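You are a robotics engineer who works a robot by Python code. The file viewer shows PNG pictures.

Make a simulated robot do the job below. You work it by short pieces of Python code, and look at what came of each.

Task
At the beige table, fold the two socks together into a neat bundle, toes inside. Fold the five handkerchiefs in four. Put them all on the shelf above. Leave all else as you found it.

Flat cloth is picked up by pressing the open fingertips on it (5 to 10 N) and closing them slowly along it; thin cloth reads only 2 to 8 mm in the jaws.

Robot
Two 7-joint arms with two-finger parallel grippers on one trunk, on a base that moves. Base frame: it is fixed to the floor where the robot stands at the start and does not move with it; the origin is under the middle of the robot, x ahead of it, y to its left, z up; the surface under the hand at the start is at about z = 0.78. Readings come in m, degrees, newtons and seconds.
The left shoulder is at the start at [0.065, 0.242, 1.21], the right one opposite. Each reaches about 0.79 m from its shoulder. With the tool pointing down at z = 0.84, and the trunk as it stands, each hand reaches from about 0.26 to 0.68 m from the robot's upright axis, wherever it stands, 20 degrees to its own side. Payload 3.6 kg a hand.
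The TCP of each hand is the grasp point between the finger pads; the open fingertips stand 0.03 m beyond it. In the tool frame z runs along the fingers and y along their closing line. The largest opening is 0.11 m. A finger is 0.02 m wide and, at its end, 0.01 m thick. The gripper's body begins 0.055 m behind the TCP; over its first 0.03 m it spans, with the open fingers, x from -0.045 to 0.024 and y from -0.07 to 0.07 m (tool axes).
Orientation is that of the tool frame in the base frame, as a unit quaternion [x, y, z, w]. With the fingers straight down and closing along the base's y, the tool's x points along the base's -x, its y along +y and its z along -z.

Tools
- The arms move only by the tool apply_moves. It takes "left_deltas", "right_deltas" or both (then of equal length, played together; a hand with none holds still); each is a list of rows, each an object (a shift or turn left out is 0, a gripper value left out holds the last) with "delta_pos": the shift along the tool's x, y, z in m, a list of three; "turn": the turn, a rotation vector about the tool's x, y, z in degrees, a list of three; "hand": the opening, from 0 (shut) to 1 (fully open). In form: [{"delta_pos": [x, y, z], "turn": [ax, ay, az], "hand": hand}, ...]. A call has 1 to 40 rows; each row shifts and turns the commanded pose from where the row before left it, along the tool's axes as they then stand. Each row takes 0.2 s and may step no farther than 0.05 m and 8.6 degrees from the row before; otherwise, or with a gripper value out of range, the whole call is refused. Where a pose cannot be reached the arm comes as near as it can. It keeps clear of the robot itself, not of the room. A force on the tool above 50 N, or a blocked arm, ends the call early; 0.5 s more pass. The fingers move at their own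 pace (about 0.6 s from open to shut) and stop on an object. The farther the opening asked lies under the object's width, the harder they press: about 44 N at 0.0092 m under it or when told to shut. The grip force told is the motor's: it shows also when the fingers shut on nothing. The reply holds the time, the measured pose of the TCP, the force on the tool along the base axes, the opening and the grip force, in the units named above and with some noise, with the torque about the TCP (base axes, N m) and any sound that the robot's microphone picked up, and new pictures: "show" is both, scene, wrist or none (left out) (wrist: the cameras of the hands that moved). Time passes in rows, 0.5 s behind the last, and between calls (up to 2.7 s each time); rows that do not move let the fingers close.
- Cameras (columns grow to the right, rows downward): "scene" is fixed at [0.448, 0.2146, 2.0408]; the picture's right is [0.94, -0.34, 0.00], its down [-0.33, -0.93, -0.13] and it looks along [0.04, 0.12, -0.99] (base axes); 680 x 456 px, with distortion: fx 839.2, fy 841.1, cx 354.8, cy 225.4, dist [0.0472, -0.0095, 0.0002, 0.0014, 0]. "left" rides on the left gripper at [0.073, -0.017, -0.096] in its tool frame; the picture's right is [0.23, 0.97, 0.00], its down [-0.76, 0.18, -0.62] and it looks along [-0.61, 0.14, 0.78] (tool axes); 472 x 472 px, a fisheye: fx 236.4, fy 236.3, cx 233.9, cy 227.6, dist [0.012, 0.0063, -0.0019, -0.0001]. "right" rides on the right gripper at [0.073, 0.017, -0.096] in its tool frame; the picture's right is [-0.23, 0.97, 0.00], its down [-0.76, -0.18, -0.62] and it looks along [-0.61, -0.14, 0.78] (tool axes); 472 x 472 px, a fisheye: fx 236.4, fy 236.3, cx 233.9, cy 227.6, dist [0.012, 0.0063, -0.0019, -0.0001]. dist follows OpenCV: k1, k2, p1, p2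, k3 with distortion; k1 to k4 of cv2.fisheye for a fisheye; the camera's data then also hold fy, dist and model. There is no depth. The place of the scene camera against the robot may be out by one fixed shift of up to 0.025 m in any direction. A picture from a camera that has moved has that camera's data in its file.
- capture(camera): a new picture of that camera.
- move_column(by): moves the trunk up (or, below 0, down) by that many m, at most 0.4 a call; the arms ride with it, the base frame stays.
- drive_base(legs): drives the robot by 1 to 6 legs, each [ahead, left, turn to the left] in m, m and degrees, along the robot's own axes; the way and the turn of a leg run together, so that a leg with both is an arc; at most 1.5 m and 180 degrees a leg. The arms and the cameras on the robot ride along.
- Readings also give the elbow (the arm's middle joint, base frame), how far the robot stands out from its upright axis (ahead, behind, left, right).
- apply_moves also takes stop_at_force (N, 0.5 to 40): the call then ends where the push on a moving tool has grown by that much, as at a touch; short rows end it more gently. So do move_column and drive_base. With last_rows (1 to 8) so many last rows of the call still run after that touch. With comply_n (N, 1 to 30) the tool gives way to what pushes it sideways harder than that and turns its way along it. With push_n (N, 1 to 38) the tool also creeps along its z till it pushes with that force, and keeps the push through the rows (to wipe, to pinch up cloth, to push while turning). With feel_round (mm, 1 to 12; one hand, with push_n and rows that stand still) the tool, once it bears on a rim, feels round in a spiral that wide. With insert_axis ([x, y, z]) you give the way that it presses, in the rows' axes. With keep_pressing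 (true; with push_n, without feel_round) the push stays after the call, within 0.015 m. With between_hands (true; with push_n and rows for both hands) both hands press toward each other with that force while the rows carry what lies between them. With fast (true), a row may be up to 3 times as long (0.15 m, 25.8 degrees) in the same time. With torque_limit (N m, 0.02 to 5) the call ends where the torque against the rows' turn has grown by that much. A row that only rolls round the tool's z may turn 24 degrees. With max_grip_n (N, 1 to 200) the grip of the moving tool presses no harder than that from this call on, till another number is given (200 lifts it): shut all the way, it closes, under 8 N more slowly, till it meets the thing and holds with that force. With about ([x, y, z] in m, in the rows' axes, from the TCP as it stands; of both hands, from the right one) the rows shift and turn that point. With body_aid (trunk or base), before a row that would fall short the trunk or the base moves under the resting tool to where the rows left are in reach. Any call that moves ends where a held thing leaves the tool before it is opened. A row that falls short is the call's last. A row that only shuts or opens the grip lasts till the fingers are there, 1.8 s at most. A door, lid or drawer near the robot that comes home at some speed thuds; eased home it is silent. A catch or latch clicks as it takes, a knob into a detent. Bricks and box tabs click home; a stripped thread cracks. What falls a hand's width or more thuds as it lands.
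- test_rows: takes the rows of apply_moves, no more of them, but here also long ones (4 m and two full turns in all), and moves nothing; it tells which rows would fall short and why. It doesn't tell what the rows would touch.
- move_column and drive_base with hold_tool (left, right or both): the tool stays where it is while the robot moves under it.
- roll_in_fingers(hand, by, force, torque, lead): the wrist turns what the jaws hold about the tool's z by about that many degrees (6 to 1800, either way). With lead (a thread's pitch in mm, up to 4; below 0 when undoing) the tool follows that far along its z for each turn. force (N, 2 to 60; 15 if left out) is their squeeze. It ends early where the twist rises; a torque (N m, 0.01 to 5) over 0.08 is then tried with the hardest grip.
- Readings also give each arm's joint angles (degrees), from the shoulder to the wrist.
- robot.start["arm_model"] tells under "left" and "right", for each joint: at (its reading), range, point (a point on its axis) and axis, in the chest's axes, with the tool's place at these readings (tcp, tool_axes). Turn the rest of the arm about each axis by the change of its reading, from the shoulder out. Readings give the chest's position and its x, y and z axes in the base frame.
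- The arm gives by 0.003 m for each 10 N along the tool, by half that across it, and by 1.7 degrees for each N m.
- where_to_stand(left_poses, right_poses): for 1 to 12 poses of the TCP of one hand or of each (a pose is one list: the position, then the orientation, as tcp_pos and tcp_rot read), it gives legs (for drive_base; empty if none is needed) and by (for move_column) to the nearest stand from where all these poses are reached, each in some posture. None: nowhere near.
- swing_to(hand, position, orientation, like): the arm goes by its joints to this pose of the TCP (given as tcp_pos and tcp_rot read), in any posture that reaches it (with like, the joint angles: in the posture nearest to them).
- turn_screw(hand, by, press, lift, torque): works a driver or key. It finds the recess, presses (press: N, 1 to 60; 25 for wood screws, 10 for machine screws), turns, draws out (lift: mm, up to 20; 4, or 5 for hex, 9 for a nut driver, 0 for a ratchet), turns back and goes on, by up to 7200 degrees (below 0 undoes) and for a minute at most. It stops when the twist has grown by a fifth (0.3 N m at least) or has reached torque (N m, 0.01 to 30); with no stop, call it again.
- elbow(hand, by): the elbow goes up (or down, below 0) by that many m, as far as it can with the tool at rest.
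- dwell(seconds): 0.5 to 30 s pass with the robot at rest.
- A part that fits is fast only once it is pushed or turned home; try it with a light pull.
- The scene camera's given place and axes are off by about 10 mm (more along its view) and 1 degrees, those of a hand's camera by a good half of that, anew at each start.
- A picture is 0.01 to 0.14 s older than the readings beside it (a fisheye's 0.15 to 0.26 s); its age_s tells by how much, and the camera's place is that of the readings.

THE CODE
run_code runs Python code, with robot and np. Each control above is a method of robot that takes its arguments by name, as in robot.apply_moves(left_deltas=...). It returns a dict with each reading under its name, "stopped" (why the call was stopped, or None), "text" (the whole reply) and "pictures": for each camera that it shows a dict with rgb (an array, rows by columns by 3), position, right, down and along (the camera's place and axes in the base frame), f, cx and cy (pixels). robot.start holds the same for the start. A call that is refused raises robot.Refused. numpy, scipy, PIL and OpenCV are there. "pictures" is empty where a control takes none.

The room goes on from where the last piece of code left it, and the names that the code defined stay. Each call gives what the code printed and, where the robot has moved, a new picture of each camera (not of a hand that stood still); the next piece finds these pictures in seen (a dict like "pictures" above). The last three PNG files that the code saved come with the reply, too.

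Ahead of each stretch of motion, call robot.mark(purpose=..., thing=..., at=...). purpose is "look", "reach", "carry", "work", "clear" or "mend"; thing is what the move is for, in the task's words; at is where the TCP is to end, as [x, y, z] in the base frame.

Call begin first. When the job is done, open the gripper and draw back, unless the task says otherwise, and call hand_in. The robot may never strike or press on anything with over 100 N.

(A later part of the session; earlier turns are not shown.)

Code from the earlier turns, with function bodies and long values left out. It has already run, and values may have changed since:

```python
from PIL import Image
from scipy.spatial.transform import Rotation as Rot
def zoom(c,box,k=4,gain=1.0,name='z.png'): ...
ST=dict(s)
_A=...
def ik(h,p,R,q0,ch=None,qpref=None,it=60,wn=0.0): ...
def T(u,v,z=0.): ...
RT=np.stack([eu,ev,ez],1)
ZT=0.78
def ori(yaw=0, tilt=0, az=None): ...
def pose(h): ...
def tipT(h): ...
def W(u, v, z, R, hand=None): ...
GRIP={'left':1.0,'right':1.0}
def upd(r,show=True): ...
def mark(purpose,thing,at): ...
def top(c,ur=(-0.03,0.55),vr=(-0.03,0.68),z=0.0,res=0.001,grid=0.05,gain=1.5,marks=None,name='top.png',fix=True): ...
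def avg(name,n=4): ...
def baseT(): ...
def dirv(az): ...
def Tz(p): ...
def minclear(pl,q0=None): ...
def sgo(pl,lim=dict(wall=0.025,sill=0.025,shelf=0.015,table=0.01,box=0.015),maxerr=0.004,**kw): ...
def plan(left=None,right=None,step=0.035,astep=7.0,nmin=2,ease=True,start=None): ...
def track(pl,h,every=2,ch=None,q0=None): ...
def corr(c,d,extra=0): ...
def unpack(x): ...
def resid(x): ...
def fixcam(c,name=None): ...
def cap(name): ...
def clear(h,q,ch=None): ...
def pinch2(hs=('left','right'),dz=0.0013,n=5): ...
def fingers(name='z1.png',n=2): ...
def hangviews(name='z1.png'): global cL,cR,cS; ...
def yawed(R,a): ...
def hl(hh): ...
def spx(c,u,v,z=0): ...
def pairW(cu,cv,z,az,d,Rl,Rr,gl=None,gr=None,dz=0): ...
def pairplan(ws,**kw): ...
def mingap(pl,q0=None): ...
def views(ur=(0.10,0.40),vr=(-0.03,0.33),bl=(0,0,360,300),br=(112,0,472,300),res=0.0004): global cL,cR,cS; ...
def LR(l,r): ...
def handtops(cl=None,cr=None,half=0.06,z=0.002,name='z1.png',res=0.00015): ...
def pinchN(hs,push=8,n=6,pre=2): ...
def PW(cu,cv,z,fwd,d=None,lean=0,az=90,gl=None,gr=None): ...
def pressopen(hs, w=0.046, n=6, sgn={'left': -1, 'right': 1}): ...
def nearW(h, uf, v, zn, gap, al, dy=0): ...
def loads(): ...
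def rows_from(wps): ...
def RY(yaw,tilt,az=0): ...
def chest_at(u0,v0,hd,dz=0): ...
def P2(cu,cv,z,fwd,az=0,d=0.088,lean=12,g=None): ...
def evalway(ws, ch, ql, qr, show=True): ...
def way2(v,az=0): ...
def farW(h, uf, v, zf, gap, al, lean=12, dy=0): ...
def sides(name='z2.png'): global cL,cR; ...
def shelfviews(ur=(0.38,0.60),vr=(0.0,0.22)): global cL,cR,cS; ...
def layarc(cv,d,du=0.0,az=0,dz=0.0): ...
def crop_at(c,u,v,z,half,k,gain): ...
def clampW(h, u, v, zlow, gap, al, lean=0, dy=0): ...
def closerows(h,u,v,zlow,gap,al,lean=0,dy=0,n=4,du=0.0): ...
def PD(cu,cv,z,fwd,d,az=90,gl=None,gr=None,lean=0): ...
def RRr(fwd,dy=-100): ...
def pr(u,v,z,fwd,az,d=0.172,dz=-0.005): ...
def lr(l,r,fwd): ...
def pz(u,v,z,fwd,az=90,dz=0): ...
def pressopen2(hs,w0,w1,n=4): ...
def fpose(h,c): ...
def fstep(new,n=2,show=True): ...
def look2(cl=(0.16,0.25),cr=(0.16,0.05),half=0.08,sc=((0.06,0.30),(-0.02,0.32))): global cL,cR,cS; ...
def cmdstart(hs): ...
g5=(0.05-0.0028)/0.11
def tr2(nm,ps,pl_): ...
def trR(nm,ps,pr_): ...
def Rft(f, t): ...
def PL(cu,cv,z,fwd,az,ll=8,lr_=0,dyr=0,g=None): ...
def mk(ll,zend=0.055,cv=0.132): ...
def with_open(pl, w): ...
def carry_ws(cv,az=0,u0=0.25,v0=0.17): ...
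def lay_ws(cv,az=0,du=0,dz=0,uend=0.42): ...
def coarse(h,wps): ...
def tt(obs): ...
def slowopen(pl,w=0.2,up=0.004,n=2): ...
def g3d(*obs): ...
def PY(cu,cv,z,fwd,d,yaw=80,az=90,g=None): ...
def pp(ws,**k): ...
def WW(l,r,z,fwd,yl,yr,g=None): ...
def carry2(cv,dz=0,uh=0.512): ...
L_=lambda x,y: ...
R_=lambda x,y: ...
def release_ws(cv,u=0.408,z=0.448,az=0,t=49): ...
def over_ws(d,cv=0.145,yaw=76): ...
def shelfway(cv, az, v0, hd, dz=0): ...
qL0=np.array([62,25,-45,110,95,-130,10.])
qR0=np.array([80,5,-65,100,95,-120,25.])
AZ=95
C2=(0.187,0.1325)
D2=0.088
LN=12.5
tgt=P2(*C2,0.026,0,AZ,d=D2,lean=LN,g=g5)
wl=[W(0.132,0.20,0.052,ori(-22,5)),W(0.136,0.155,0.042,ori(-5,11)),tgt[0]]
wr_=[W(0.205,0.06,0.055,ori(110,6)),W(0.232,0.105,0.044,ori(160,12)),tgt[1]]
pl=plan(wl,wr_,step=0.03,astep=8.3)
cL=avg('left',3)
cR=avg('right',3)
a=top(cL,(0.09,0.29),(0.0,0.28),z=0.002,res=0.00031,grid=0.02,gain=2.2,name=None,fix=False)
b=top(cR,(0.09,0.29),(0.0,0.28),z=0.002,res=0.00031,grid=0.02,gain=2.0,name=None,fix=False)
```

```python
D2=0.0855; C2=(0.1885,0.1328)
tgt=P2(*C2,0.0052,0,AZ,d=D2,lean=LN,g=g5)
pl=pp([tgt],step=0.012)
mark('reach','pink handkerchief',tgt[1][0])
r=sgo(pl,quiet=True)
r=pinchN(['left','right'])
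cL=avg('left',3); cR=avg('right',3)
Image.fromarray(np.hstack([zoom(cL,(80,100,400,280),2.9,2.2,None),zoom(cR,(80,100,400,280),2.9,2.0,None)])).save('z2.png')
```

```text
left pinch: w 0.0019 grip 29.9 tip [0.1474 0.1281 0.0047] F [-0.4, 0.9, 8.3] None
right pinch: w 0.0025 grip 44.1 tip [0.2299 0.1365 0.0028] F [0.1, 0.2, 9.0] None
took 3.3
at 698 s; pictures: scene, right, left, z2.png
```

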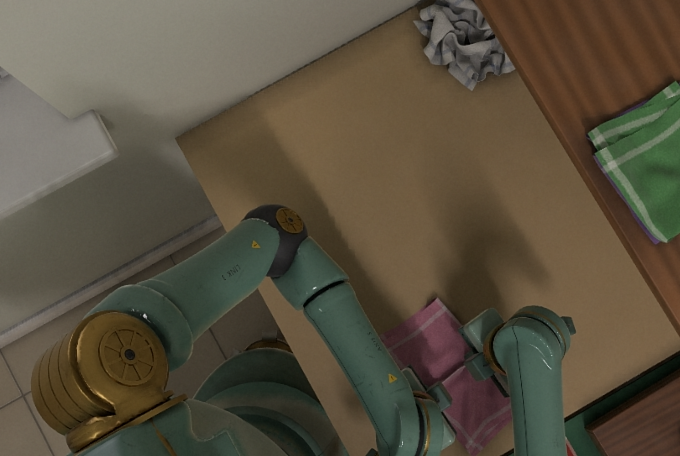

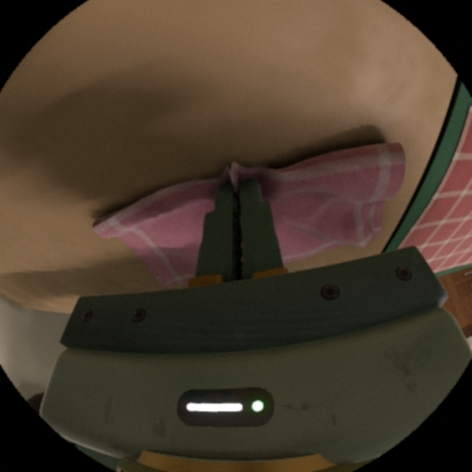

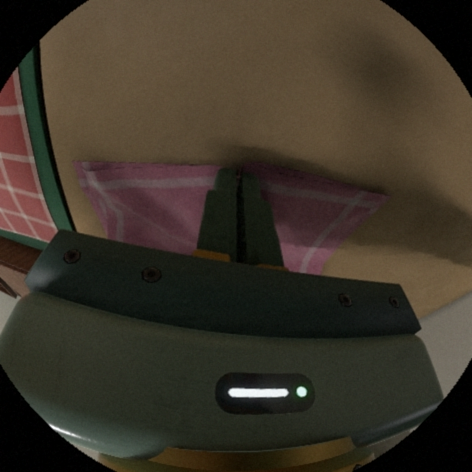

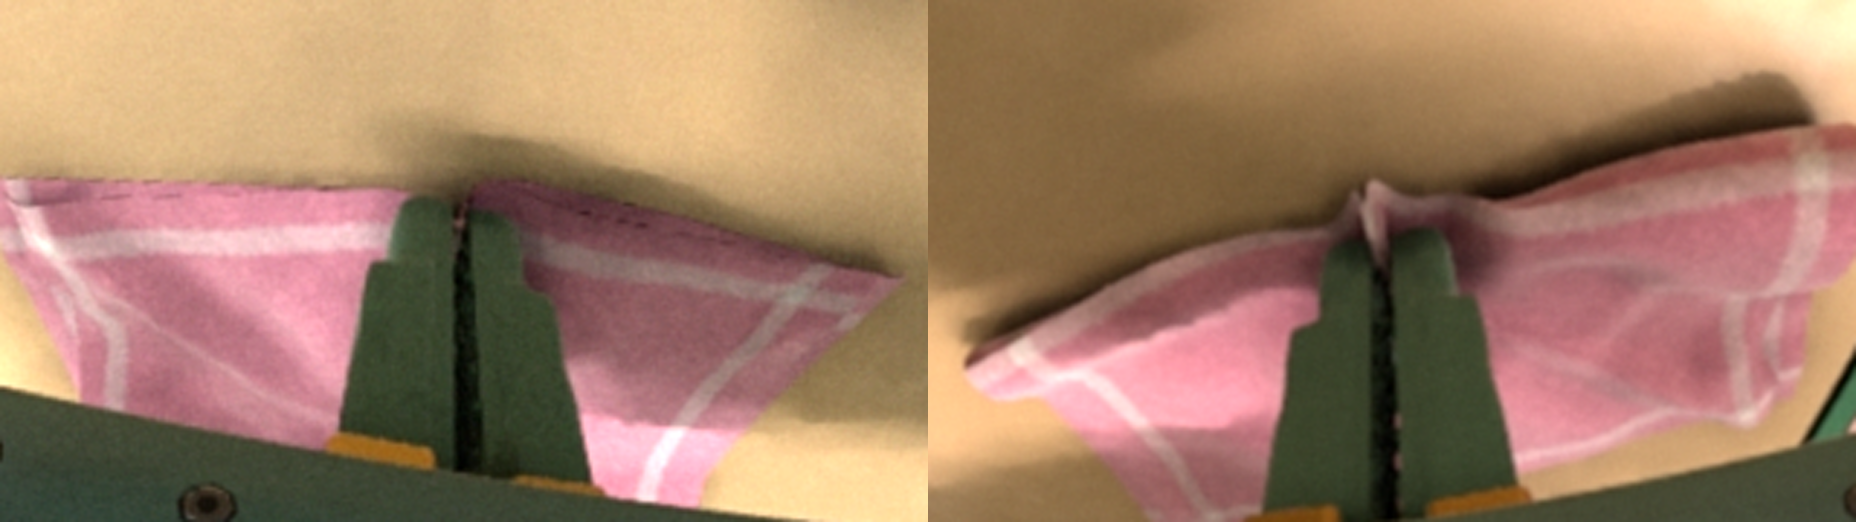

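```python
tl,tr=tipT('left'),tipT('right'); D2=float(np.hypot(*(tl-tr)[:2])); C2=((tl+tr)/2)[:2]; print(D2)
LN=13; CV=0.249
ws=[P2(*C2,0.04,0,AZ,d=D2,lean=12.7),P2(C2[0]+0.005,0.14,0.11,3,AZ-10,d=D2,lean=LN),P2(0.22,0.155,0.165,12,AZ/2-3,d=D2,lean=LN)]+carry2(CV,0.024)
st={h:(pose(h)[0]-np.array([0,0,0.0026]),pose(h)[1]) for h in ('left','right')}
plf=pp(ws,step=0.04,astep=8.2,start=st); print(minclear(plf),mingap(plf))
pl=pp(ws[:4],step=0.04,astep=8.2,start=st)
mark('carry','pink handkerchief',ws[-1][1][0])
r=sgo(pl,lim=dict(wall=0.025,sill=0.025,shelf=0.015,table=-0.01,box=0.015))
cL=avg('left',4); cR=avg('right',4)
a=zoom(cL,(110,80,330,280),4.2,2.2,None); b=zoom(cR,(150,80,370,280),4.2,1.7,None)
Image.fromarray(np.hstack([a,b])).save('z2.png')
```

```text
0.08288284962718002
({'wall': (0.113, 'upper', 'left'), 'sill': (0.102, 'upper', 'left'), 'shelf': (0.049, 'fore', 'right'), 'box': (0.1, 'body', 'right'), 'table': (0.077, 'body', 'right')}, np.float64(0.00014091855282137632)) (0.027, 'body', 'body')
  | left joints allow a turn about the tool's z of: [210.0, -150.0]
  | right joints allow a turn about the tool's z of: [130.0, -210.0]
  | stops so far: 1
left tip [0.251  0.2134 0.2385] w 0.0019 F [0.1, -0.2, 0.2] elbowT [0.094 0.485 1.042] q [59, 31, -42, 129, 108, -139, 30]
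right tip [0.2496 0.1281 0.239 ] w 0.0025 F [0.5, -0.1, 0.4] elbowT [ 0.168 -0.208  1.165] q [90, 18, -80, 116, 96, -108, 37]
at 702 s; pictures: scene, right, left, z2.png
```

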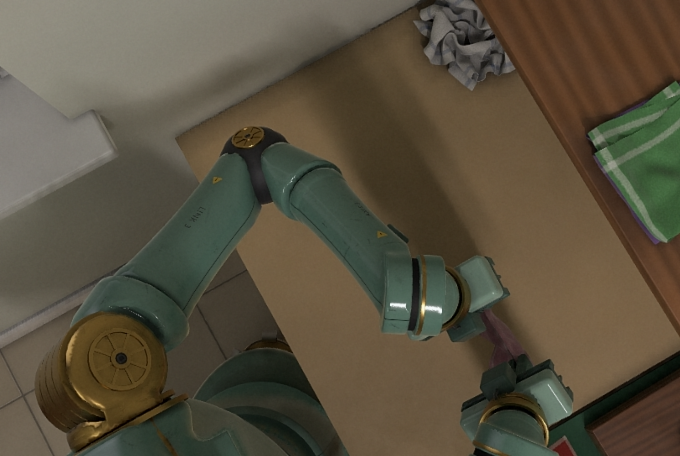

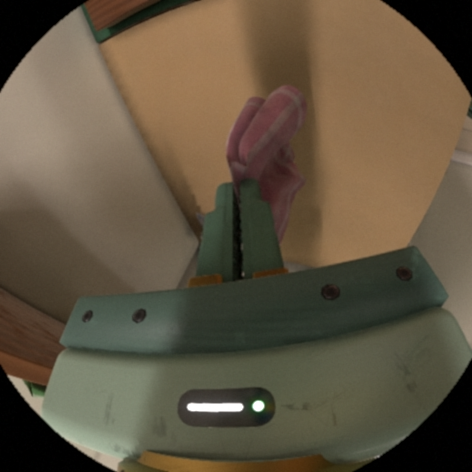

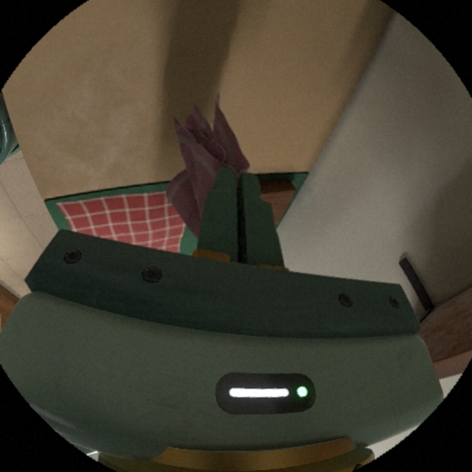

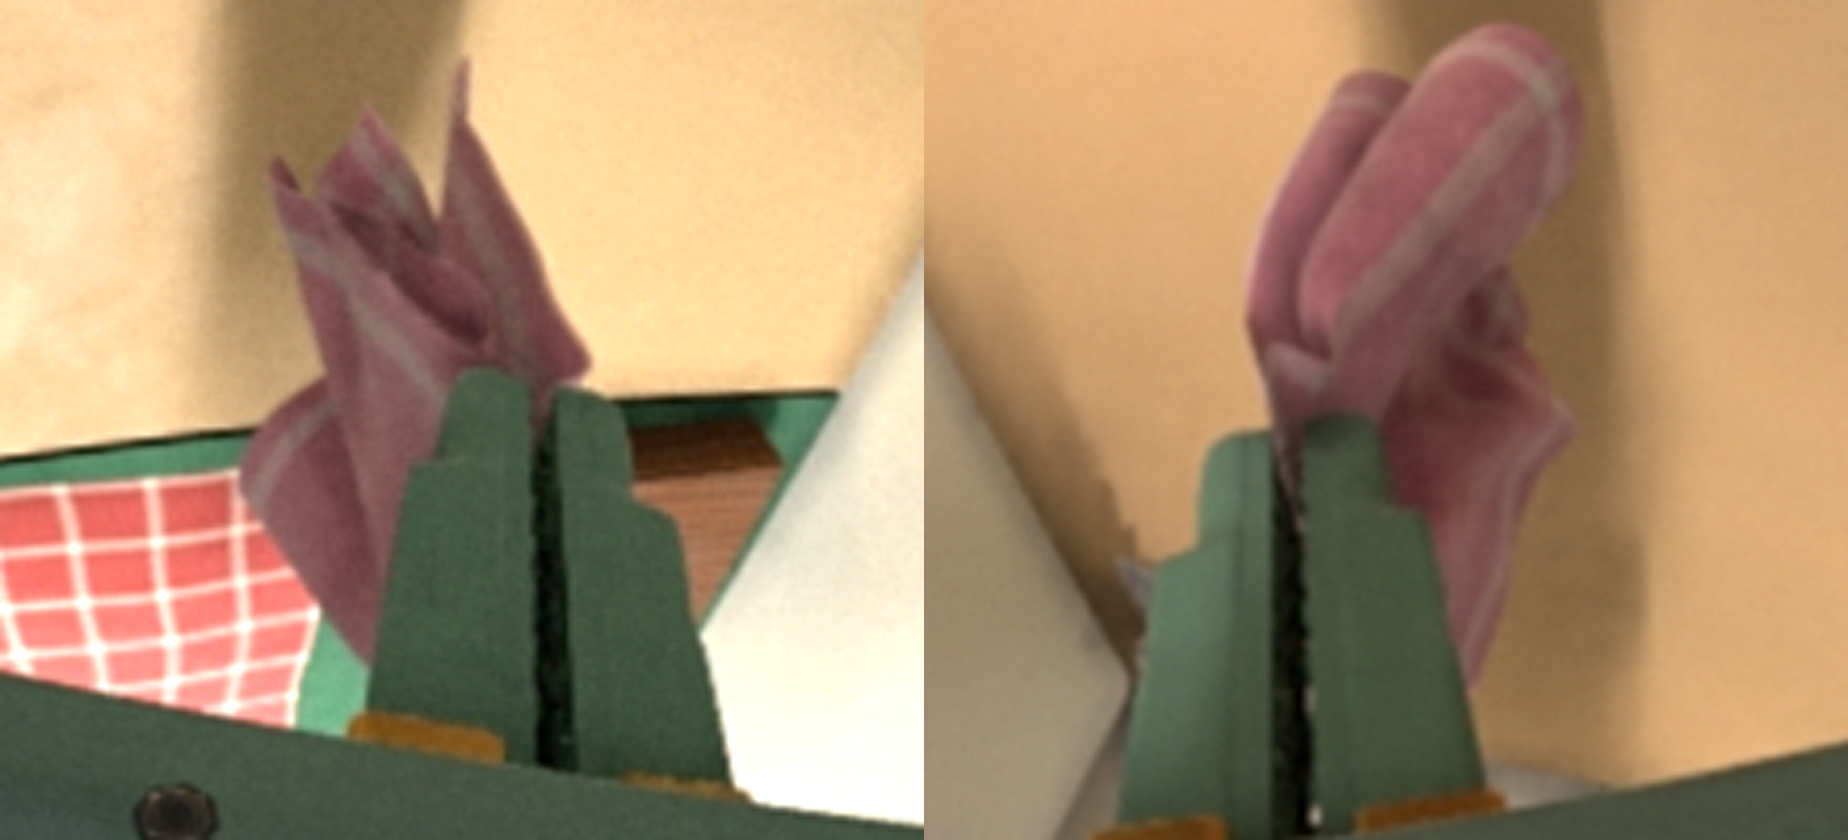

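```python
pl=pp(ws[4:],step=0.04,astep=8.2)
print(minclear(pl))
r=sgo(pl)
cL=avg('left',4); cR=avg('right',4)
a=zoom(cL,(70,80,280,290),4.3,2.2,None); b=zoom(cR,(200,80,410,290),4.3,1.5,None)
Image.fromarray(np.hstack([a,b])).save('z2.png')
```

```text
({'wall': (0.081, 'upper', 'left'), 'sill': (0.088, 'upper', 'left'), 'shelf': (0.064, 'finger', 'left'), 'box': (0.244, 'finger', 'right'), 'table': (0.189, 'upper', 'left')}, np.float64(0.00016074388908662217))
  | left joints allow a turn about the tool's z of: [130.0, -250.0]
  | right joints allow a turn about the tool's z of: [200.0, -150.0]
  | stops so far: 1
left tip [0.5114 0.2898 0.5847] w 0.0019 F [0.0, -0.4, 0.0] elbowT [0.169 0.414 1.201] q [93, 15, -23, 76, 63, -99, -43]
right tip [0.5132 0.2071 0.5829] w 0.0024 F [0.0, 0.6, 0.1] elbowT [ 0.135 -0.03   1.313] q [118, -16, -65, 34, 62, -72, -25]
at 706 s; pictures: scene, right, left, z2.png
```

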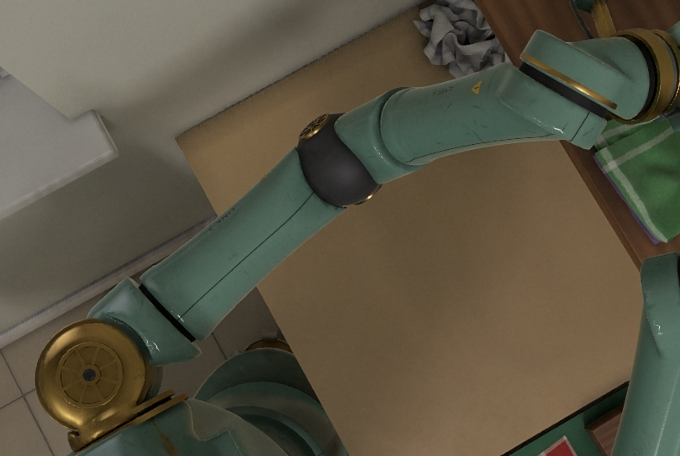

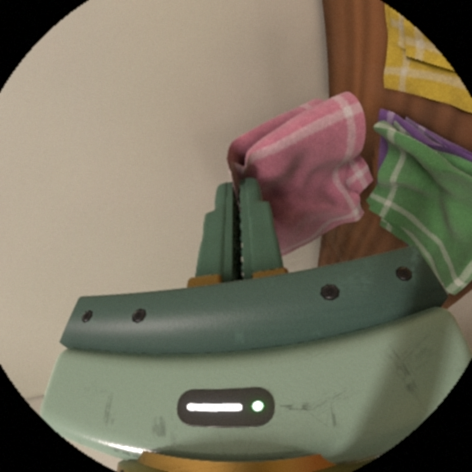

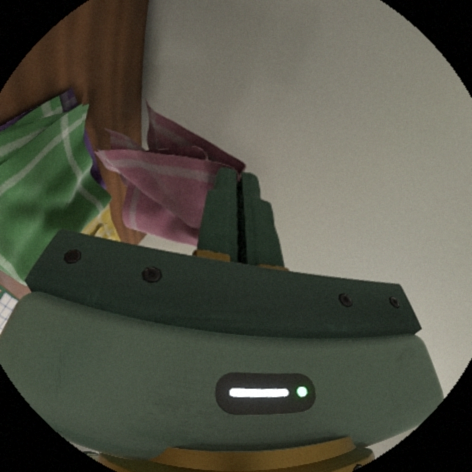

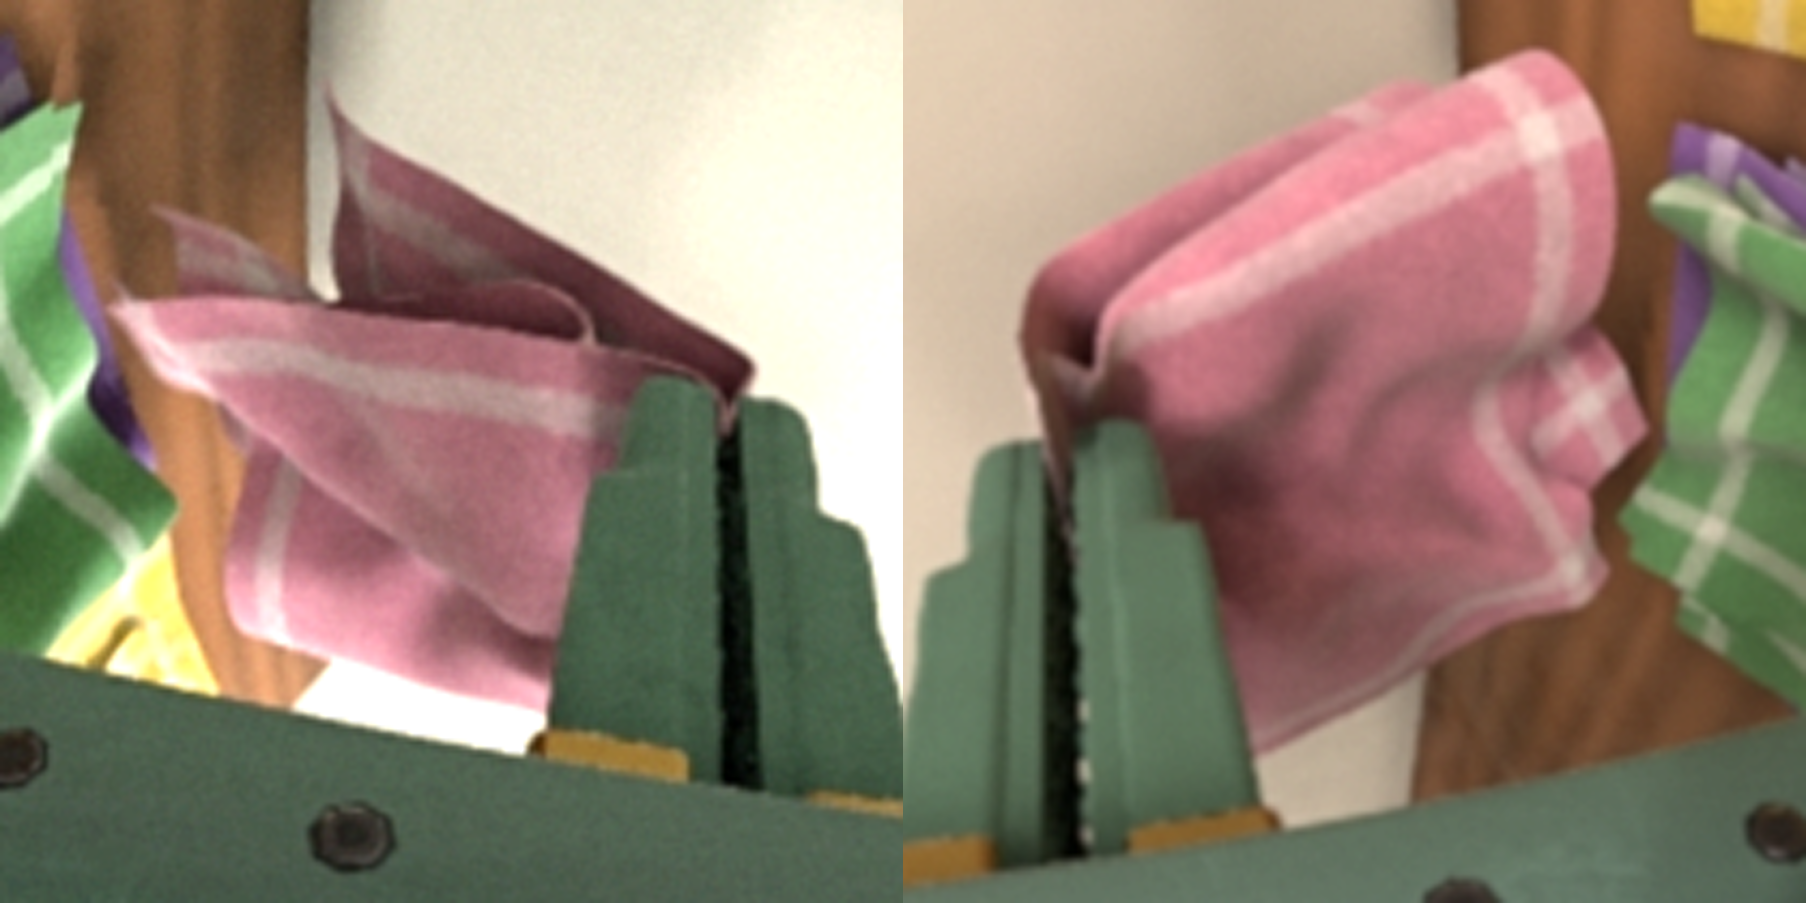

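```python
cL=avg('left',8); cR=avg('right',8)
a=zoom(cL,(85,90,255,250),5.6,2.4,None); b=zoom(cR,(220,85,390,245),5.6,1.6,None)
Image.fromarray(np.hstack([a,b])).save('z2.png')
L_=lambda x,y:(cL,(70+x/4.3,80+y/4.3)); R_=lambda x,y:(cR,(200+(x-903)/4.3,80+y/4.3))
print('outer near cross',tt([L_(175,358),R_(1575,572)]))
for l in [(152,207),(118,285),(110,305),(330,88)]:
    for r_ in [(1645,428),(1595,328),(1605,570)]: print(l,r_,tt([L_(*l),R_(*r_)]))
print('tube',tt([L_(232,615),R_(1610,200)]))
print('green corners',tt([L_(80,103),R_(1620,515)]),tt([L_(175,500),R_(1650,200)]))
```

```text
outer near cross (array([0.4972, 0.2702, 0.4882]), array([0.0015, 0.0015]))
(152, 207) (1645, 428) (array([0.5258, 0.2721, 0.4422]), array([0.007, 0.007]))
(152, 207) (1595, 328) (array([0.5459, 0.261 , 0.4298]), array([0.0011, 0.0011]))
(152, 207) (1605, 570) (array([0.5069, 0.2897, 0.4691]), array([0.0052, 0.0052]))
(118, 285) (1645, 428) (array([0.5149, 0.262 , 0.4493]), array([0.0018, 0.0018]))
(118, 285) (1595, 328) (array([0.5321, 0.2506, 0.4391]), array([0.0063, 0.0063]))
(118, 285) (1605, 570) (array([0.4985, 0.2802, 0.4738]), array([0.0008, 0.0008]))
(110, 305) (1645, 428) (array([0.5122, 0.2595, 0.4511]), array([0.0005, 0.0005]))
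(110, 305) (1595, 328) (array([0.5287, 0.2481, 0.4415]), array([0.0076, 0.0076]))
(110, 305) (1605, 570) (array([0.4964, 0.2778, 0.4751]), array([0.0002, 0.0002]))
(330, 88) (1645, 428) (array([0.5464, 0.2868, 0.4482]), array([0.0287, 0.0287]))
(330, 88) (1595, 328) (array([0.5733, 0.2769, 0.4323]), array([0.0226, 0.0226]))
(330, 88) (1605, 570) (array([0.524 , 0.3034, 0.4743]), array([0.0232, 0.0232]))
tube (array([0.5042, 0.1886, 0.4855]), array([0.0004, 0.0004]))
green corners (array([0.52  , 0.3005, 0.4401]), array([0.0003, 0.0003])) (array([0.5161, 0.2019, 0.4576]), array([0.0005, 0.0005]))
at 706 s; pictures: z2.png
```

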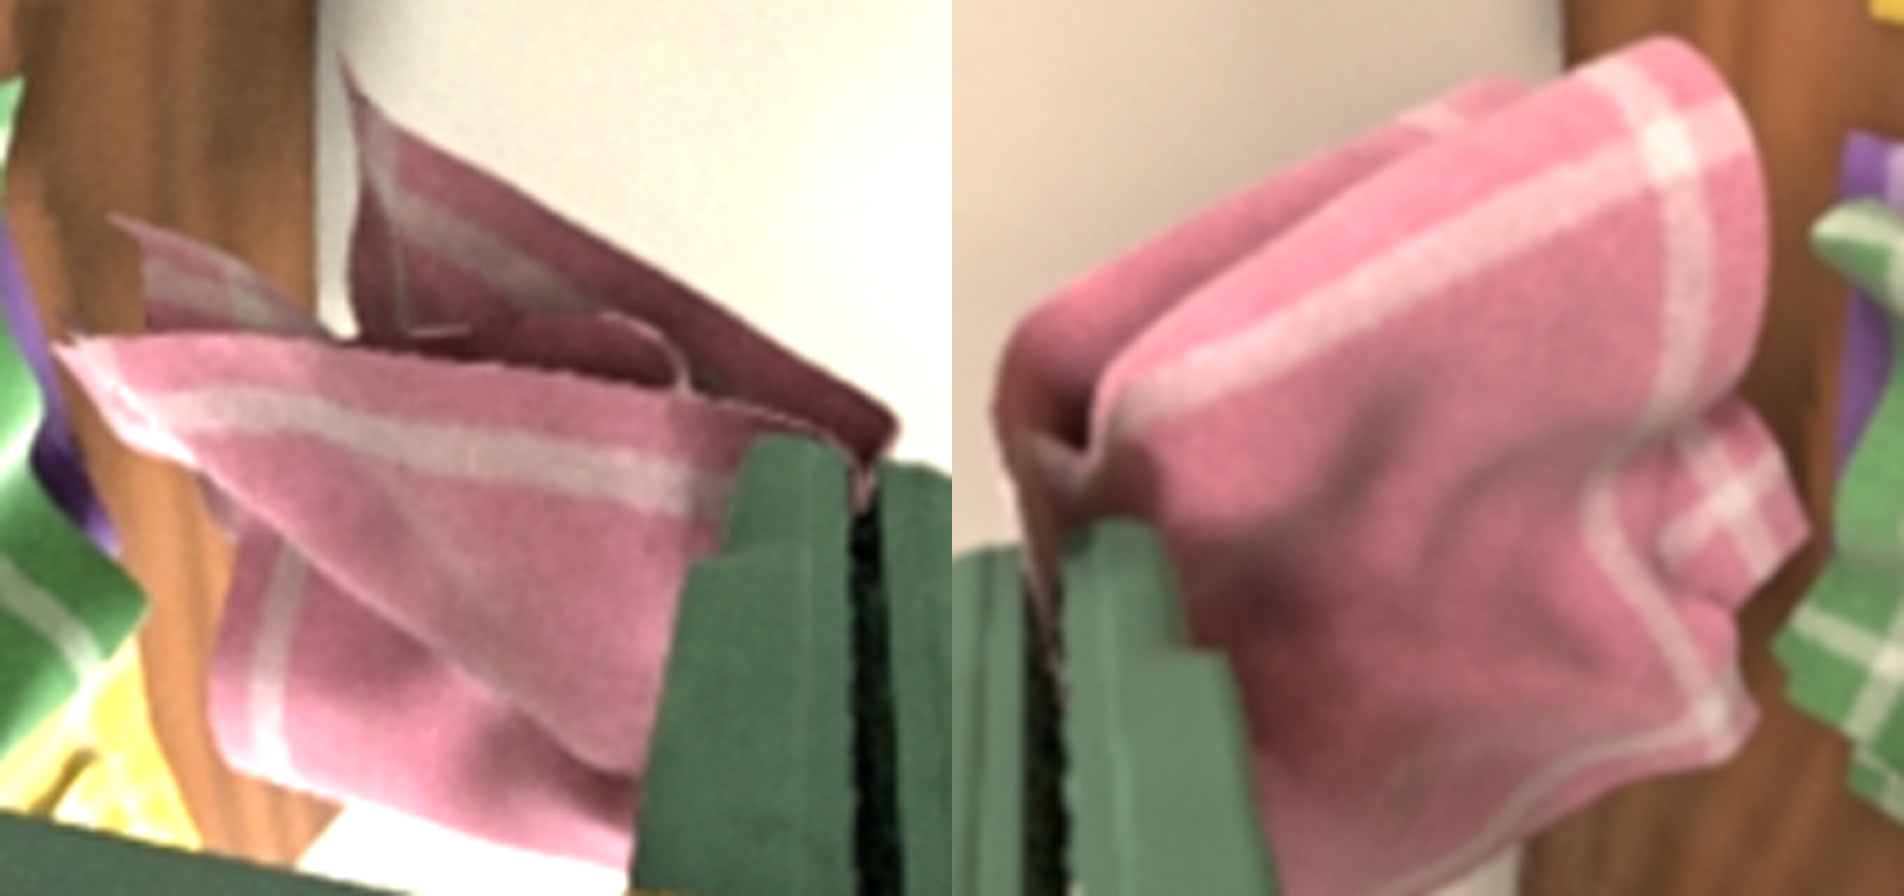

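```python
def PR(u,v,z,fwd,roll,az=0,d=None,lean=None,g=None):
    # pair by the RIGHT fingertip place; rolled about the finger axis, left hand down
    d=d or D2; lean=LN if lean is None else lean
    l,r_=P2(0.3,0.2,0.3,fwd,az,d=d,lean=lean)
    tl_=l[0]+0.03*l[1][:,2]; tr_=r_[0]+0.03*r_[1][:,2]
    f=l[1][:,2]+r_[1][:,2]; f/=np.linalg.norm(f)
    Q=Rot.from_rotvec(-np.radians(roll)*f).as_matrix(); a=Q@(tl_-tr_)
    if roll: assert a[2]*roll<0
    p=T(u,v,ZT+z); Rl=Q@l[1]; Rr=Q@r_[1]
    return (p+a-0.03*Rl[:,2],Rl,g),(p-0.03*Rr[:,2],Rr,g)
def tips(w): return [Tz(x[0]+0.03*x[1][:,2]).round(3).tolist() for x in w]
for w in [PR(0.50,0.28,0.615,62,55),PR(0.49,0.27,0.615,66,50,10),PR(0.48,0.26,0.615,66,50,10),PR(0.50,0.285,0.615,70,50,15)]:
    pl=pp([PR(0.505,0.225,0.61,69,20),w],step=0.03,astep=7); print(tips(w),minclear(pl),mingap(pl)); track(pl,'right',len(pl['right']['rows'])); track(pl,'left',len(pl['right']['rows']))
```

```text
[[0.468, 0.328, 0.555], [0.5, 0.28, 0.615]] ({'wall': (0.161, 'upper', 'left'), 'sill': (0.183, 'upper', 'left'), 'shelf': (0.076, 'cam', 'left'), 'box': (0.444, 'upper', 'right'), 'table': (0.279, 'upper', 'left')}, np.float64(0.2081213883648485)) (0.032, 'body', 'body')
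0 [118. -16. -65.  34.  62. -72. -25.] [ 0.135 -0.031  1.312] 0.616 0.42 0.0
10 [131. -22. -47.   4.  60. -83. -84.] [ 0.087 -0.003  1.372] 0.618 0.47 0.1771
0 [ 93.  15. -23.  76.  63. -99. -43.] [0.169 0.414 1.201] 0.201 0.166 0.0
10 [  79.   12.   -9.   96.   55. -112.   13.] [0.164 0.402 1.131] 0.184 0.178 0.0001
[[0.455, 0.318, 0.557], [0.49, 0.27, 0.615]] ({'wall': (0.161, 'upper', 'left'), 'sill': (0.184, 'upper', 'left'), 'shelf': (0.081, 'cam', 'left'), 'box': (0.444, 'upper', 'right'), 'table': (0.268, 'upper', 'left')}, np.float64(0.12961084513915808)) (0.032, 'body', 'body')
0 [118. -16. -65.  34.  62. -72. -25.] [ 0.135 -0.031  1.312] 0.616 0.42 0.0
10 [126. -19. -47.  17.  65. -81. -86.] [ 0.109 -0.018  1.353] 0.626 0.431 0.11
0 [ 93.  15. -23.  76.  63. -99. -43.] [0.169 0.414 1.201] 0.201 0.166 0.0
10 [  78.    9.  -14.  102.   44. -115.   17.] [0.164 0.386 1.12 ] 0.188 0.194 0.0
[[0.445, 0.308, 0.557], [0.48, 0.26, 0.615]] ({'wall': (0.16, 'upper', 'left'), 'sill': (0.185, 'upper', 'left'), 'shelf': (0.086, 'cam', 'left'), 'box': (0.443, 'upper', 'left'), 'table': (0.266, 'upper', 'left')}, np.float64(0.10835281462496385)) (0.032, 'body', 'body')
0 [118. -16. -65.  34.  62. -72. -25.] [ 0.135 -0.031  1.312] 0.616 0.42 0.0
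10 [126. -20. -46.  17.  66. -83. -87.] [ 0.106 -0.016  1.355] 0.624 0.424 0.092
0 [ 93.  15. -23.  76.  63. -99. -43.] [0.169 0.414 1.201] 0.201 0.166 0.0
10 [  77.    8.  -14.  104.   44. -118.   19.] [0.164 0.379 1.118] 0.19 0.201 0.0
[[0.465, 0.331, 0.555], [0.5, 0.285, 0.615]] ({'wall': (0.161, 'upper', 'left'), 'sill': (0.181, 'upper', 'left'), 'shelf': (0.065, 'cam', 'left'), 'box': (0.444, 'upper', 'right'), 'table': (0.258, 'upper', 'left')}, np.float64(0.12738733609722108)) (0.032, 'body', 'body')
0 [118. -16. -65.  34.  62. -72. -25.] [ 0.135 -0.031  1.312] 0.616 0.42 0.0
10 [124. -19. -53.  17.  69. -73. -93.] [ 0.114 -0.019  1.345] 0.624 0.422 0.1086
0 [ 93.  15. -23.  76.  63. -99. -43.] [0.169 0.414 1.201] 0.201 0.166 0.0
10 [  76.    9.  -16.  102.   34. -108.   15.] [0.161 0.387 1.11 ] 0.184 0.193 0.0
at 706 s; pictures: none, as the robot has not moved
```

```python
wd=[PR(0.495,0.205,0.625,72,0),PR(0.41,0.19,0.63,69,0),PR(0.315,0.16,0.585,62,4),PR(0.285,0.14,0.42,52,22),PR(0.295,0.15,0.27,48,45),PR(0.30,0.16,0.195,48,55)]
pl=pp(wd,step=0.04,astep=7.5); print(len(pl['left']['rows']),tips(wd[-1]),minclear(pl),mingap(pl)); track(pl,'right',3); track(pl,'left',3)
```

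```text
19 [[0.255, 0.208, 0.145], [0.3, 0.16, 0.195]] ({'wall': (0.071, 'upper', 'left'), 'sill': (0.009, 'upper', 'left'), 'shelf': (0.075, 'finger', 'right'), 'box': (0.221, 'finger', 'right'), 'table': (0.118, 'upper', 'left')}, np.float64(0.02027167105532182)) (0.032, 'body', 'body')
0 [118. -16. -65.  34.  62. -72. -25.] [ 0.135 -0.031  1.312] 0.616 0.42 0.0
3 [120.  -8. -63.  54.  66. -87. -13.] [ 0.142 -0.068  1.326] 0.618 0.428 0.0
6 [ 119.    2.  -59.   87.   89. -119.   14.] [ 0.151 -0.126  1.325] 0.577 0.456 0.0
9 [ 115.    8.  -63.  103.  102. -127.   24.] [ 0.158 -0.16   1.307] 0.545 0.468 0.0
12 [ 105.   12.  -69.  113.  101. -126.   18.] [ 0.172 -0.176  1.248] 0.518 0.464 0.0
15 [  92.   11.  -74.  112.   91. -123.    1.] [ 0.175 -0.169  1.175] 0.491 0.444 0.0
18 [  81.    8.  -80.  107.   77. -116.  -18.] [ 0.165 -0.157  1.113] 0.446 0.423 0.0
0 [ 93.  15. -23.  76.  63. -99. -43.] [0.169 0.414 1.201] 0.201 0.166 0.0
3 [  96.   15.  -21.   85.   69. -112.  -34.] [0.168 0.417 1.216] 0.206 0.163 0.0
6 [  97.   21.  -26.  109.  102. -145.   11.] [0.16  0.443 1.222] 0.197 0.137 0.0
9 [  94.   30.  -38.  127.  112. -144.   39.] [0.143 0.486 1.205] 0.173 0.094 0.0
12 [  77.   33.  -46.  142.   97. -140.   57.] [0.126 0.496 1.122] 0.124 0.084 0.0
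15 [  52.   33.  -52.  143.   60. -129.   59.] [0.068 0.492 1.014] 0.067 0.088 0.0149
18 [  37.   37.  -64.  138.   24. -104.   65.] [0.005 0.508 0.974] 0.013 0.072 0.0
at 706 s; pictures: none, as the robot has not moved
```

```python
def PA(u,v,z,psi,dip,beta,d=None,lean=None,g=None):
    # right fingertip place; apex line toward azimuth psi, dipping by dip; fingers turned by beta out of the hanging sheet
    d=d or D2; lean=LN if lean is None else lean
    l,r_=P2(0.3,0.2,0.3,beta,psi-90,d=d,lean=lean)
    tl_=l[0]+0.03*l[1][:,2]; tr_=r_[0]+0.03*r_[1][:,2]
    n=RT@np.r_[dirv(psi-90),0]
    Q=Rot.from_rotvec(-np.radians(dip)*n).as_matrix(); a=Q@(tl_-tr_)
    p=T(u,v,ZT+z); Rl=Q@l[1]; Rr=Q@r_[1]
    return (p+a-0.03*Rl[:,2],Rl,g),(p-0.03*Rr[:,2],Rr,g)
def qmax(pl,h):
    q=np.array(ST[h+'_joint angles'],float); m=np.zeros(7)
    for p,R in zip(pl[h]['p'],pl[h]['R']): q=ik(h,p,R,q)[0]; m=np.maximum(m,np.abs(q))
    return m.round().astype(int).tolist()
for psi,beta,u,v in [(135,10,0.33,0.13),(150,10,0.33,0.13),(150,0,0.33,0.13),(165,0,0.34,0.13),(180,0,0.34,0.14),(180,15,0.34,0.16),(120,20,0.33,0.10),(135,20,0.34,0.12),(165,20,0.35,0.16)]:
    wd=[PR(0.495,0.205,0.625,72,0),PR(0.41,0.19,0.63,69,0),PR(0.315,0.16,0.585,62,0),PA(0.30,0.13,0.42,90+(psi-90)*0.3,10,40),PA(u-0.015,v,0.28,90+(psi-90)*0.75,30,beta+10),PA(u,v,0.19,psi,45,beta)]
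    pl=pp(wd,step=0.045,astep=8); w,e=minclear(pl)
    print(psi,beta,len(pl['left']['rows']),tips(wd[-1]),{k:x[0] for k,x in w.items()},round(e,4),qmax(pl,'left'),qmax(pl,'right'))
```

```text
135 10 18 [[0.289, 0.171, 0.131], [0.33, 0.13, 0.19]] {'wall': 0.09, 'sill': 0.032, 'shelf': 0.033, 'box': 0.199, 'table': 0.087} 0.0001 [99, 32, 48, 135, 118, 147, 56] [121, 16, 85, 105, 110, 133, 26]
150 10 19 [[0.279, 0.159, 0.131], [0.33, 0.13, 0.19]] {'wall': 0.088, 'sill': 0.034, 'shelf': 0.033, 'box': 0.191, 'table': 0.107} 0.0001 [100, 33, 66, 137, 119, 147, 77] [121, 16, 79, 105, 109, 130, 30]
150 0 19 [[0.279, 0.159, 0.131], [0.33, 0.13, 0.19]] {'wall': 0.084, 'sill': 0.025, 'shelf': 0.023, 'box': 0.193, 'table': 0.092} 0.0001 [100, 33, 55, 135, 118, 147, 68] [121, 16, 84, 106, 117, 136, 25]
165 0 20 [[0.283, 0.145, 0.131], [0.34, 0.13, 0.19]] {'wall': 0.091, 'sill': 0.064, 'shelf': 0.002, 'box': 0.177, 'table': 0.11} 0.0001 [103, 32, 72, 135, 120, 147, 94] [121, 16, 77, 106, 115, 134, 42]
180 0 23 [[0.281, 0.14, 0.131], [0.34, 0.14, 0.19]] {'wall': 0.092, 'sill': 0.125, 'shelf': -0.007, 'box': 0.171, 'table': 0.11} 0.0001 [107, 32, 92, 134, 121, 147, 133] [121, 16, 72, 106, 113, 132, 63]
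180 15 23 [[0.281, 0.16, 0.131], [0.34, 0.16, 0.19]] {'wall': 0.093, 'sill': 0.185, 'shelf': -0.002, 'box': 0.167, 'table': 0.104} 0.0001 [107, 32, 110, 134, 121, 147, 167] [121, 16, 65, 105, 108, 125, 81]
120 20 18 [[0.301, 0.151, 0.131], [0.33, 0.1, 0.19]] {'wall': 0.092, 'sill': 0.051, 'shelf': 0.043, 'box': 0.179, 'table': 0.08} 0.0001 [99, 31, 43, 134, 117, 147, 45] [121, 16, 87, 106, 110, 134, 26]
135 20 18 [[0.299, 0.161, 0.131], [0.34, 0.12, 0.19]] {'wall': 0.09, 'sill': 0.027, 'shelf': 0.039, 'box': 0.19, 'table': 0.101} 0.0001 [99, 32, 57, 136, 118, 147, 59] [121, 16, 80, 105, 108, 126, 26]
165 20 20 [[0.293, 0.175, 0.131], [0.35, 0.16, 0.19]] {'wall': 0.092, 'sill': 0.124, 'shelf': 0.004, 'box': 0.183, 'table': 0.101} 0.0001 [103, 32, 95, 135, 120, 147, 128] [121, 16, 69, 105, 108, 125, 67]
at 706 s; pictures: none, as the robot has not moved
```

```python
psi,beta,u,v=112,20,0.335,0.125
wd=[PR(0.497,0.205,0.628,72,0),PR(0.41,0.19,0.635,69,0),PR(0.315,0.16,0.585,62,0),PA(0.30,0.13,0.42,96,10,42),PA(u-0.02,v,0.28,106,30,beta+10),PA(u,v,0.19,psi,45,beta)]
pl=pp(wd,step=0.04,astep=7); w,e=minclear(pl); print(len(pl['left']['rows']),w,e)
mark('mend','pink handkerchief',wd[-1][1][0])
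r=sgo(pl)
cL=avg('left',5); cR=avg('right',5); cap('scene'); cS=avg('scene',2)
a=zoom(cL,(90,70,330,310),3.8,2.2,None); b=zoom(cR,(130,70,370,310),3.8,1.7,None)
Image.fromarray(np.hstack([a,b])).save('z2.png')
```

```text
20 {'wall': (0.097, 'upper', 'left'), 'sill': (0.075, 'upper', 'left'), 'shelf': (0.04, 'body', 'right'), 'box': (0.196, 'finger', 'right'), 'table': (0.07, 'upper', 'left')} 9.529039072648807e-05
  | left joints allow a turn about the tool's z of: [300.0, -150.0]
  | right joints allow a turn about the tool's z of: [170.0, -180.0]
  | stops so far: 1
left tip [0.3114 0.18   0.1319] w 0.0019 F [0.2, -0.9, -0.5] elbowT [-0.049  0.475  0.929] q [20, 28, -27, 117, 58, -62, -8]
right tip [0.3351 0.1255 0.1901] w 0.0024 F [-0.7, 0.5, 0.3] elbowT [ 0.172 -0.087  1.172] q [93, -4, -94, 80, 100, -128, 6]
at 711 s; pictures: scene, right, left, z2.png
```

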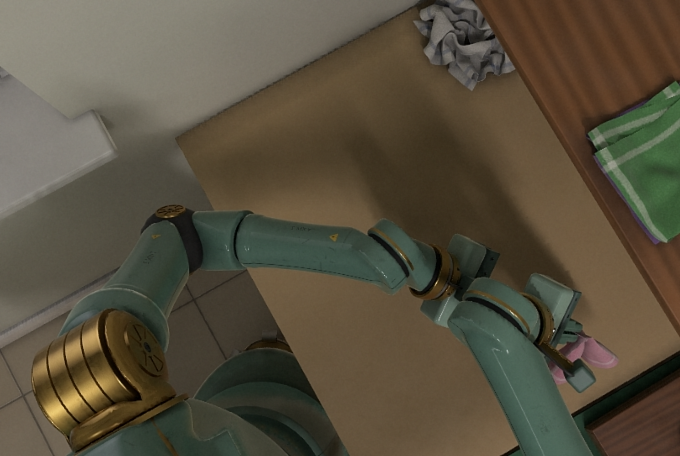

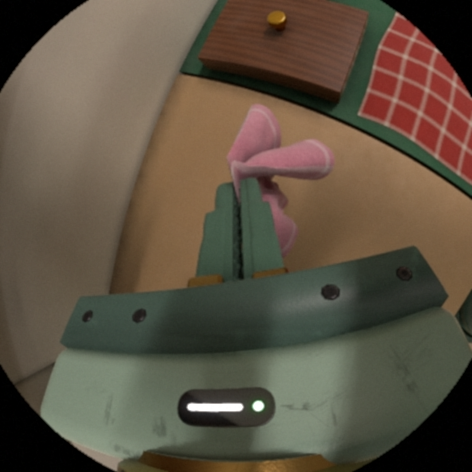

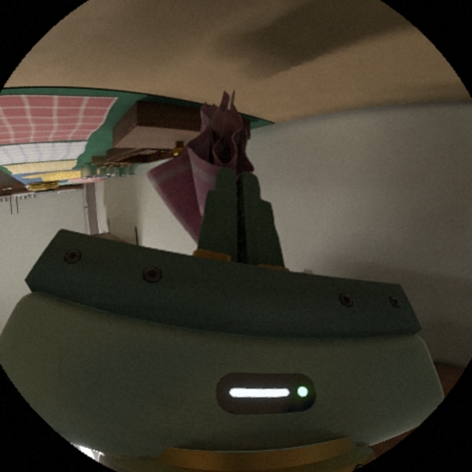

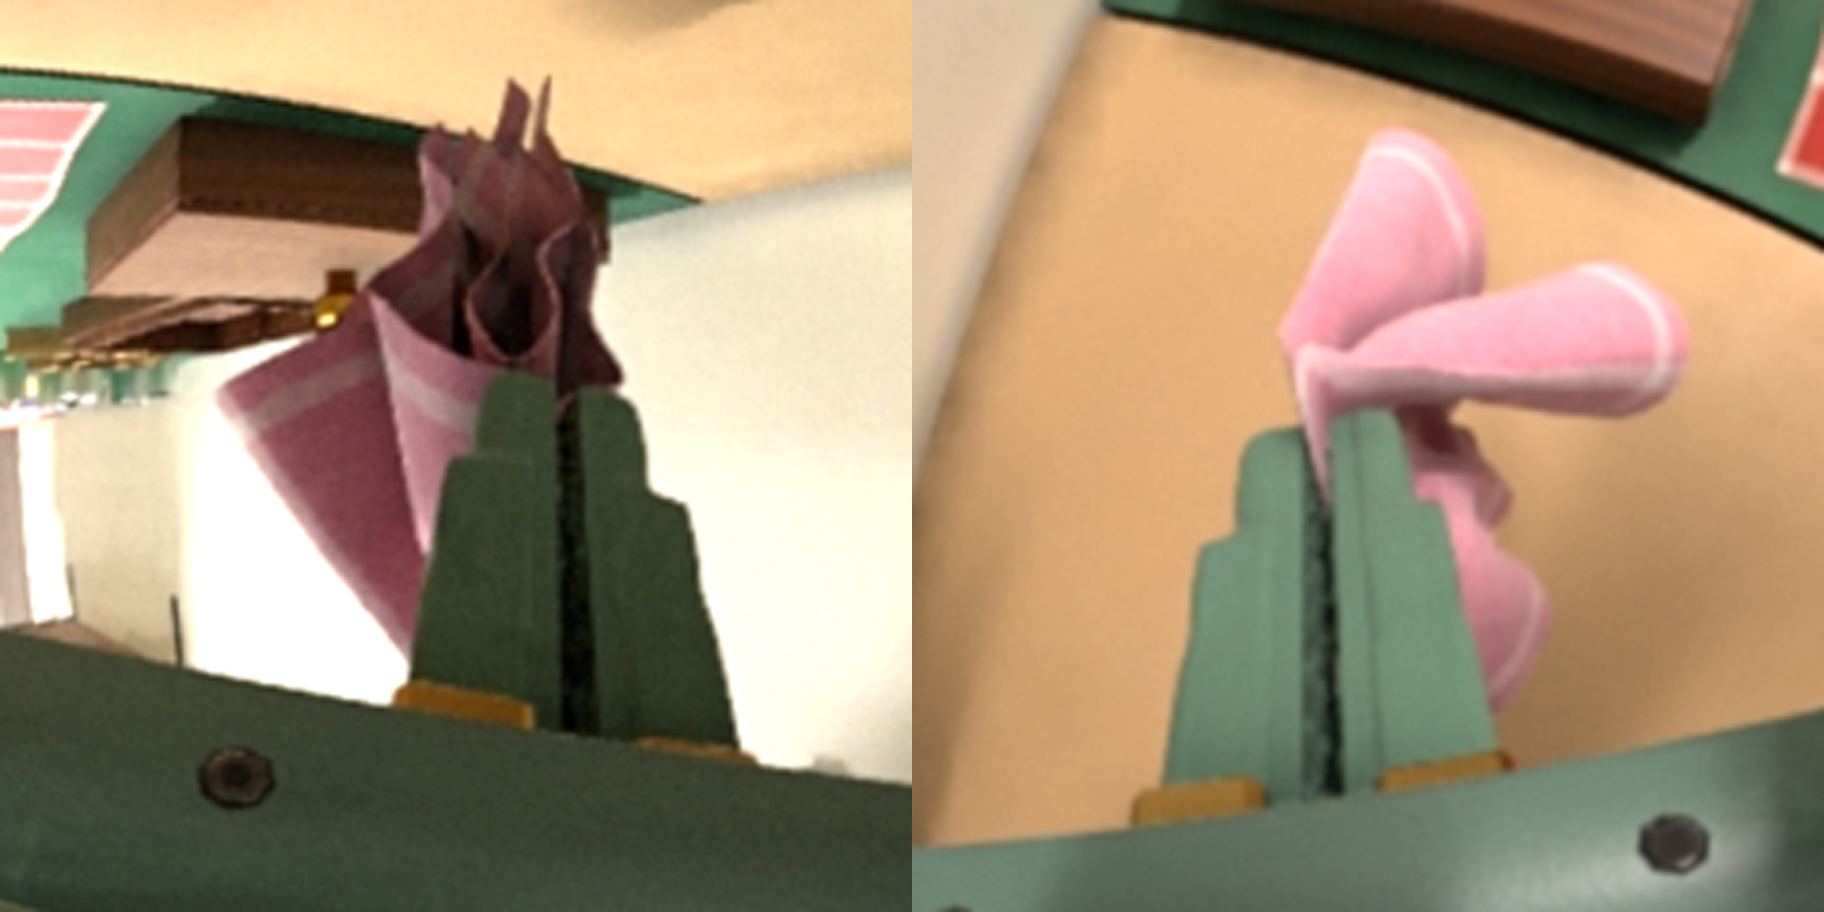

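```python
tdir=RT@np.r_[-dirv(psi)*0.707,-0.707]
R=pose('left')[1]; dp=R.T@(tdir*0.02)
rows=[{'hand':0.2},{'hand':0.4,'delta_pos':[float(x) for x in dp*0.2]}]+[{'delta_pos':[float(x) for x in dp*0.4]} for _ in range(2)]
print(robot.test_rows(left_deltas=rows)['text'][:200])
mark('mend','pink handkerchief',pose('left')[0]+tdir*0.02)
r=upd(robot.apply_moves(left_deltas=rows)); GRIP['left']=0.4
cL=avg('left',5); cR=avg('right',5)
a=zoom(cL,(120,70,330,280),4.3,2.4,None); b=zoom(cR,(150,90,360,300),4.3,1.7,None)
Image.fromarray(np.hstack([a,b])).save('z2.png')
```

```text
every row is in reach
  | left joints allow a turn about the tool's z of: [300.0, -130.0]
  | stops so far: 1
left tip [0.3169 0.1668 0.1182] w 0.0439 F [0.1, 0.0, -0.7] elbowT [-0.046  0.463  0.924] q [21, 25, -29, 114, 55, -60, -9]
right tip [0.3351 0.1255 0.1901] w 0.0024 F [-0.7, 0.5, 0.1] elbowT [ 0.172 -0.087  1.172] q [93, -4, -94, 80, 100, -128, 6]
at 713 s; pictures: scene, left, z2.png
```

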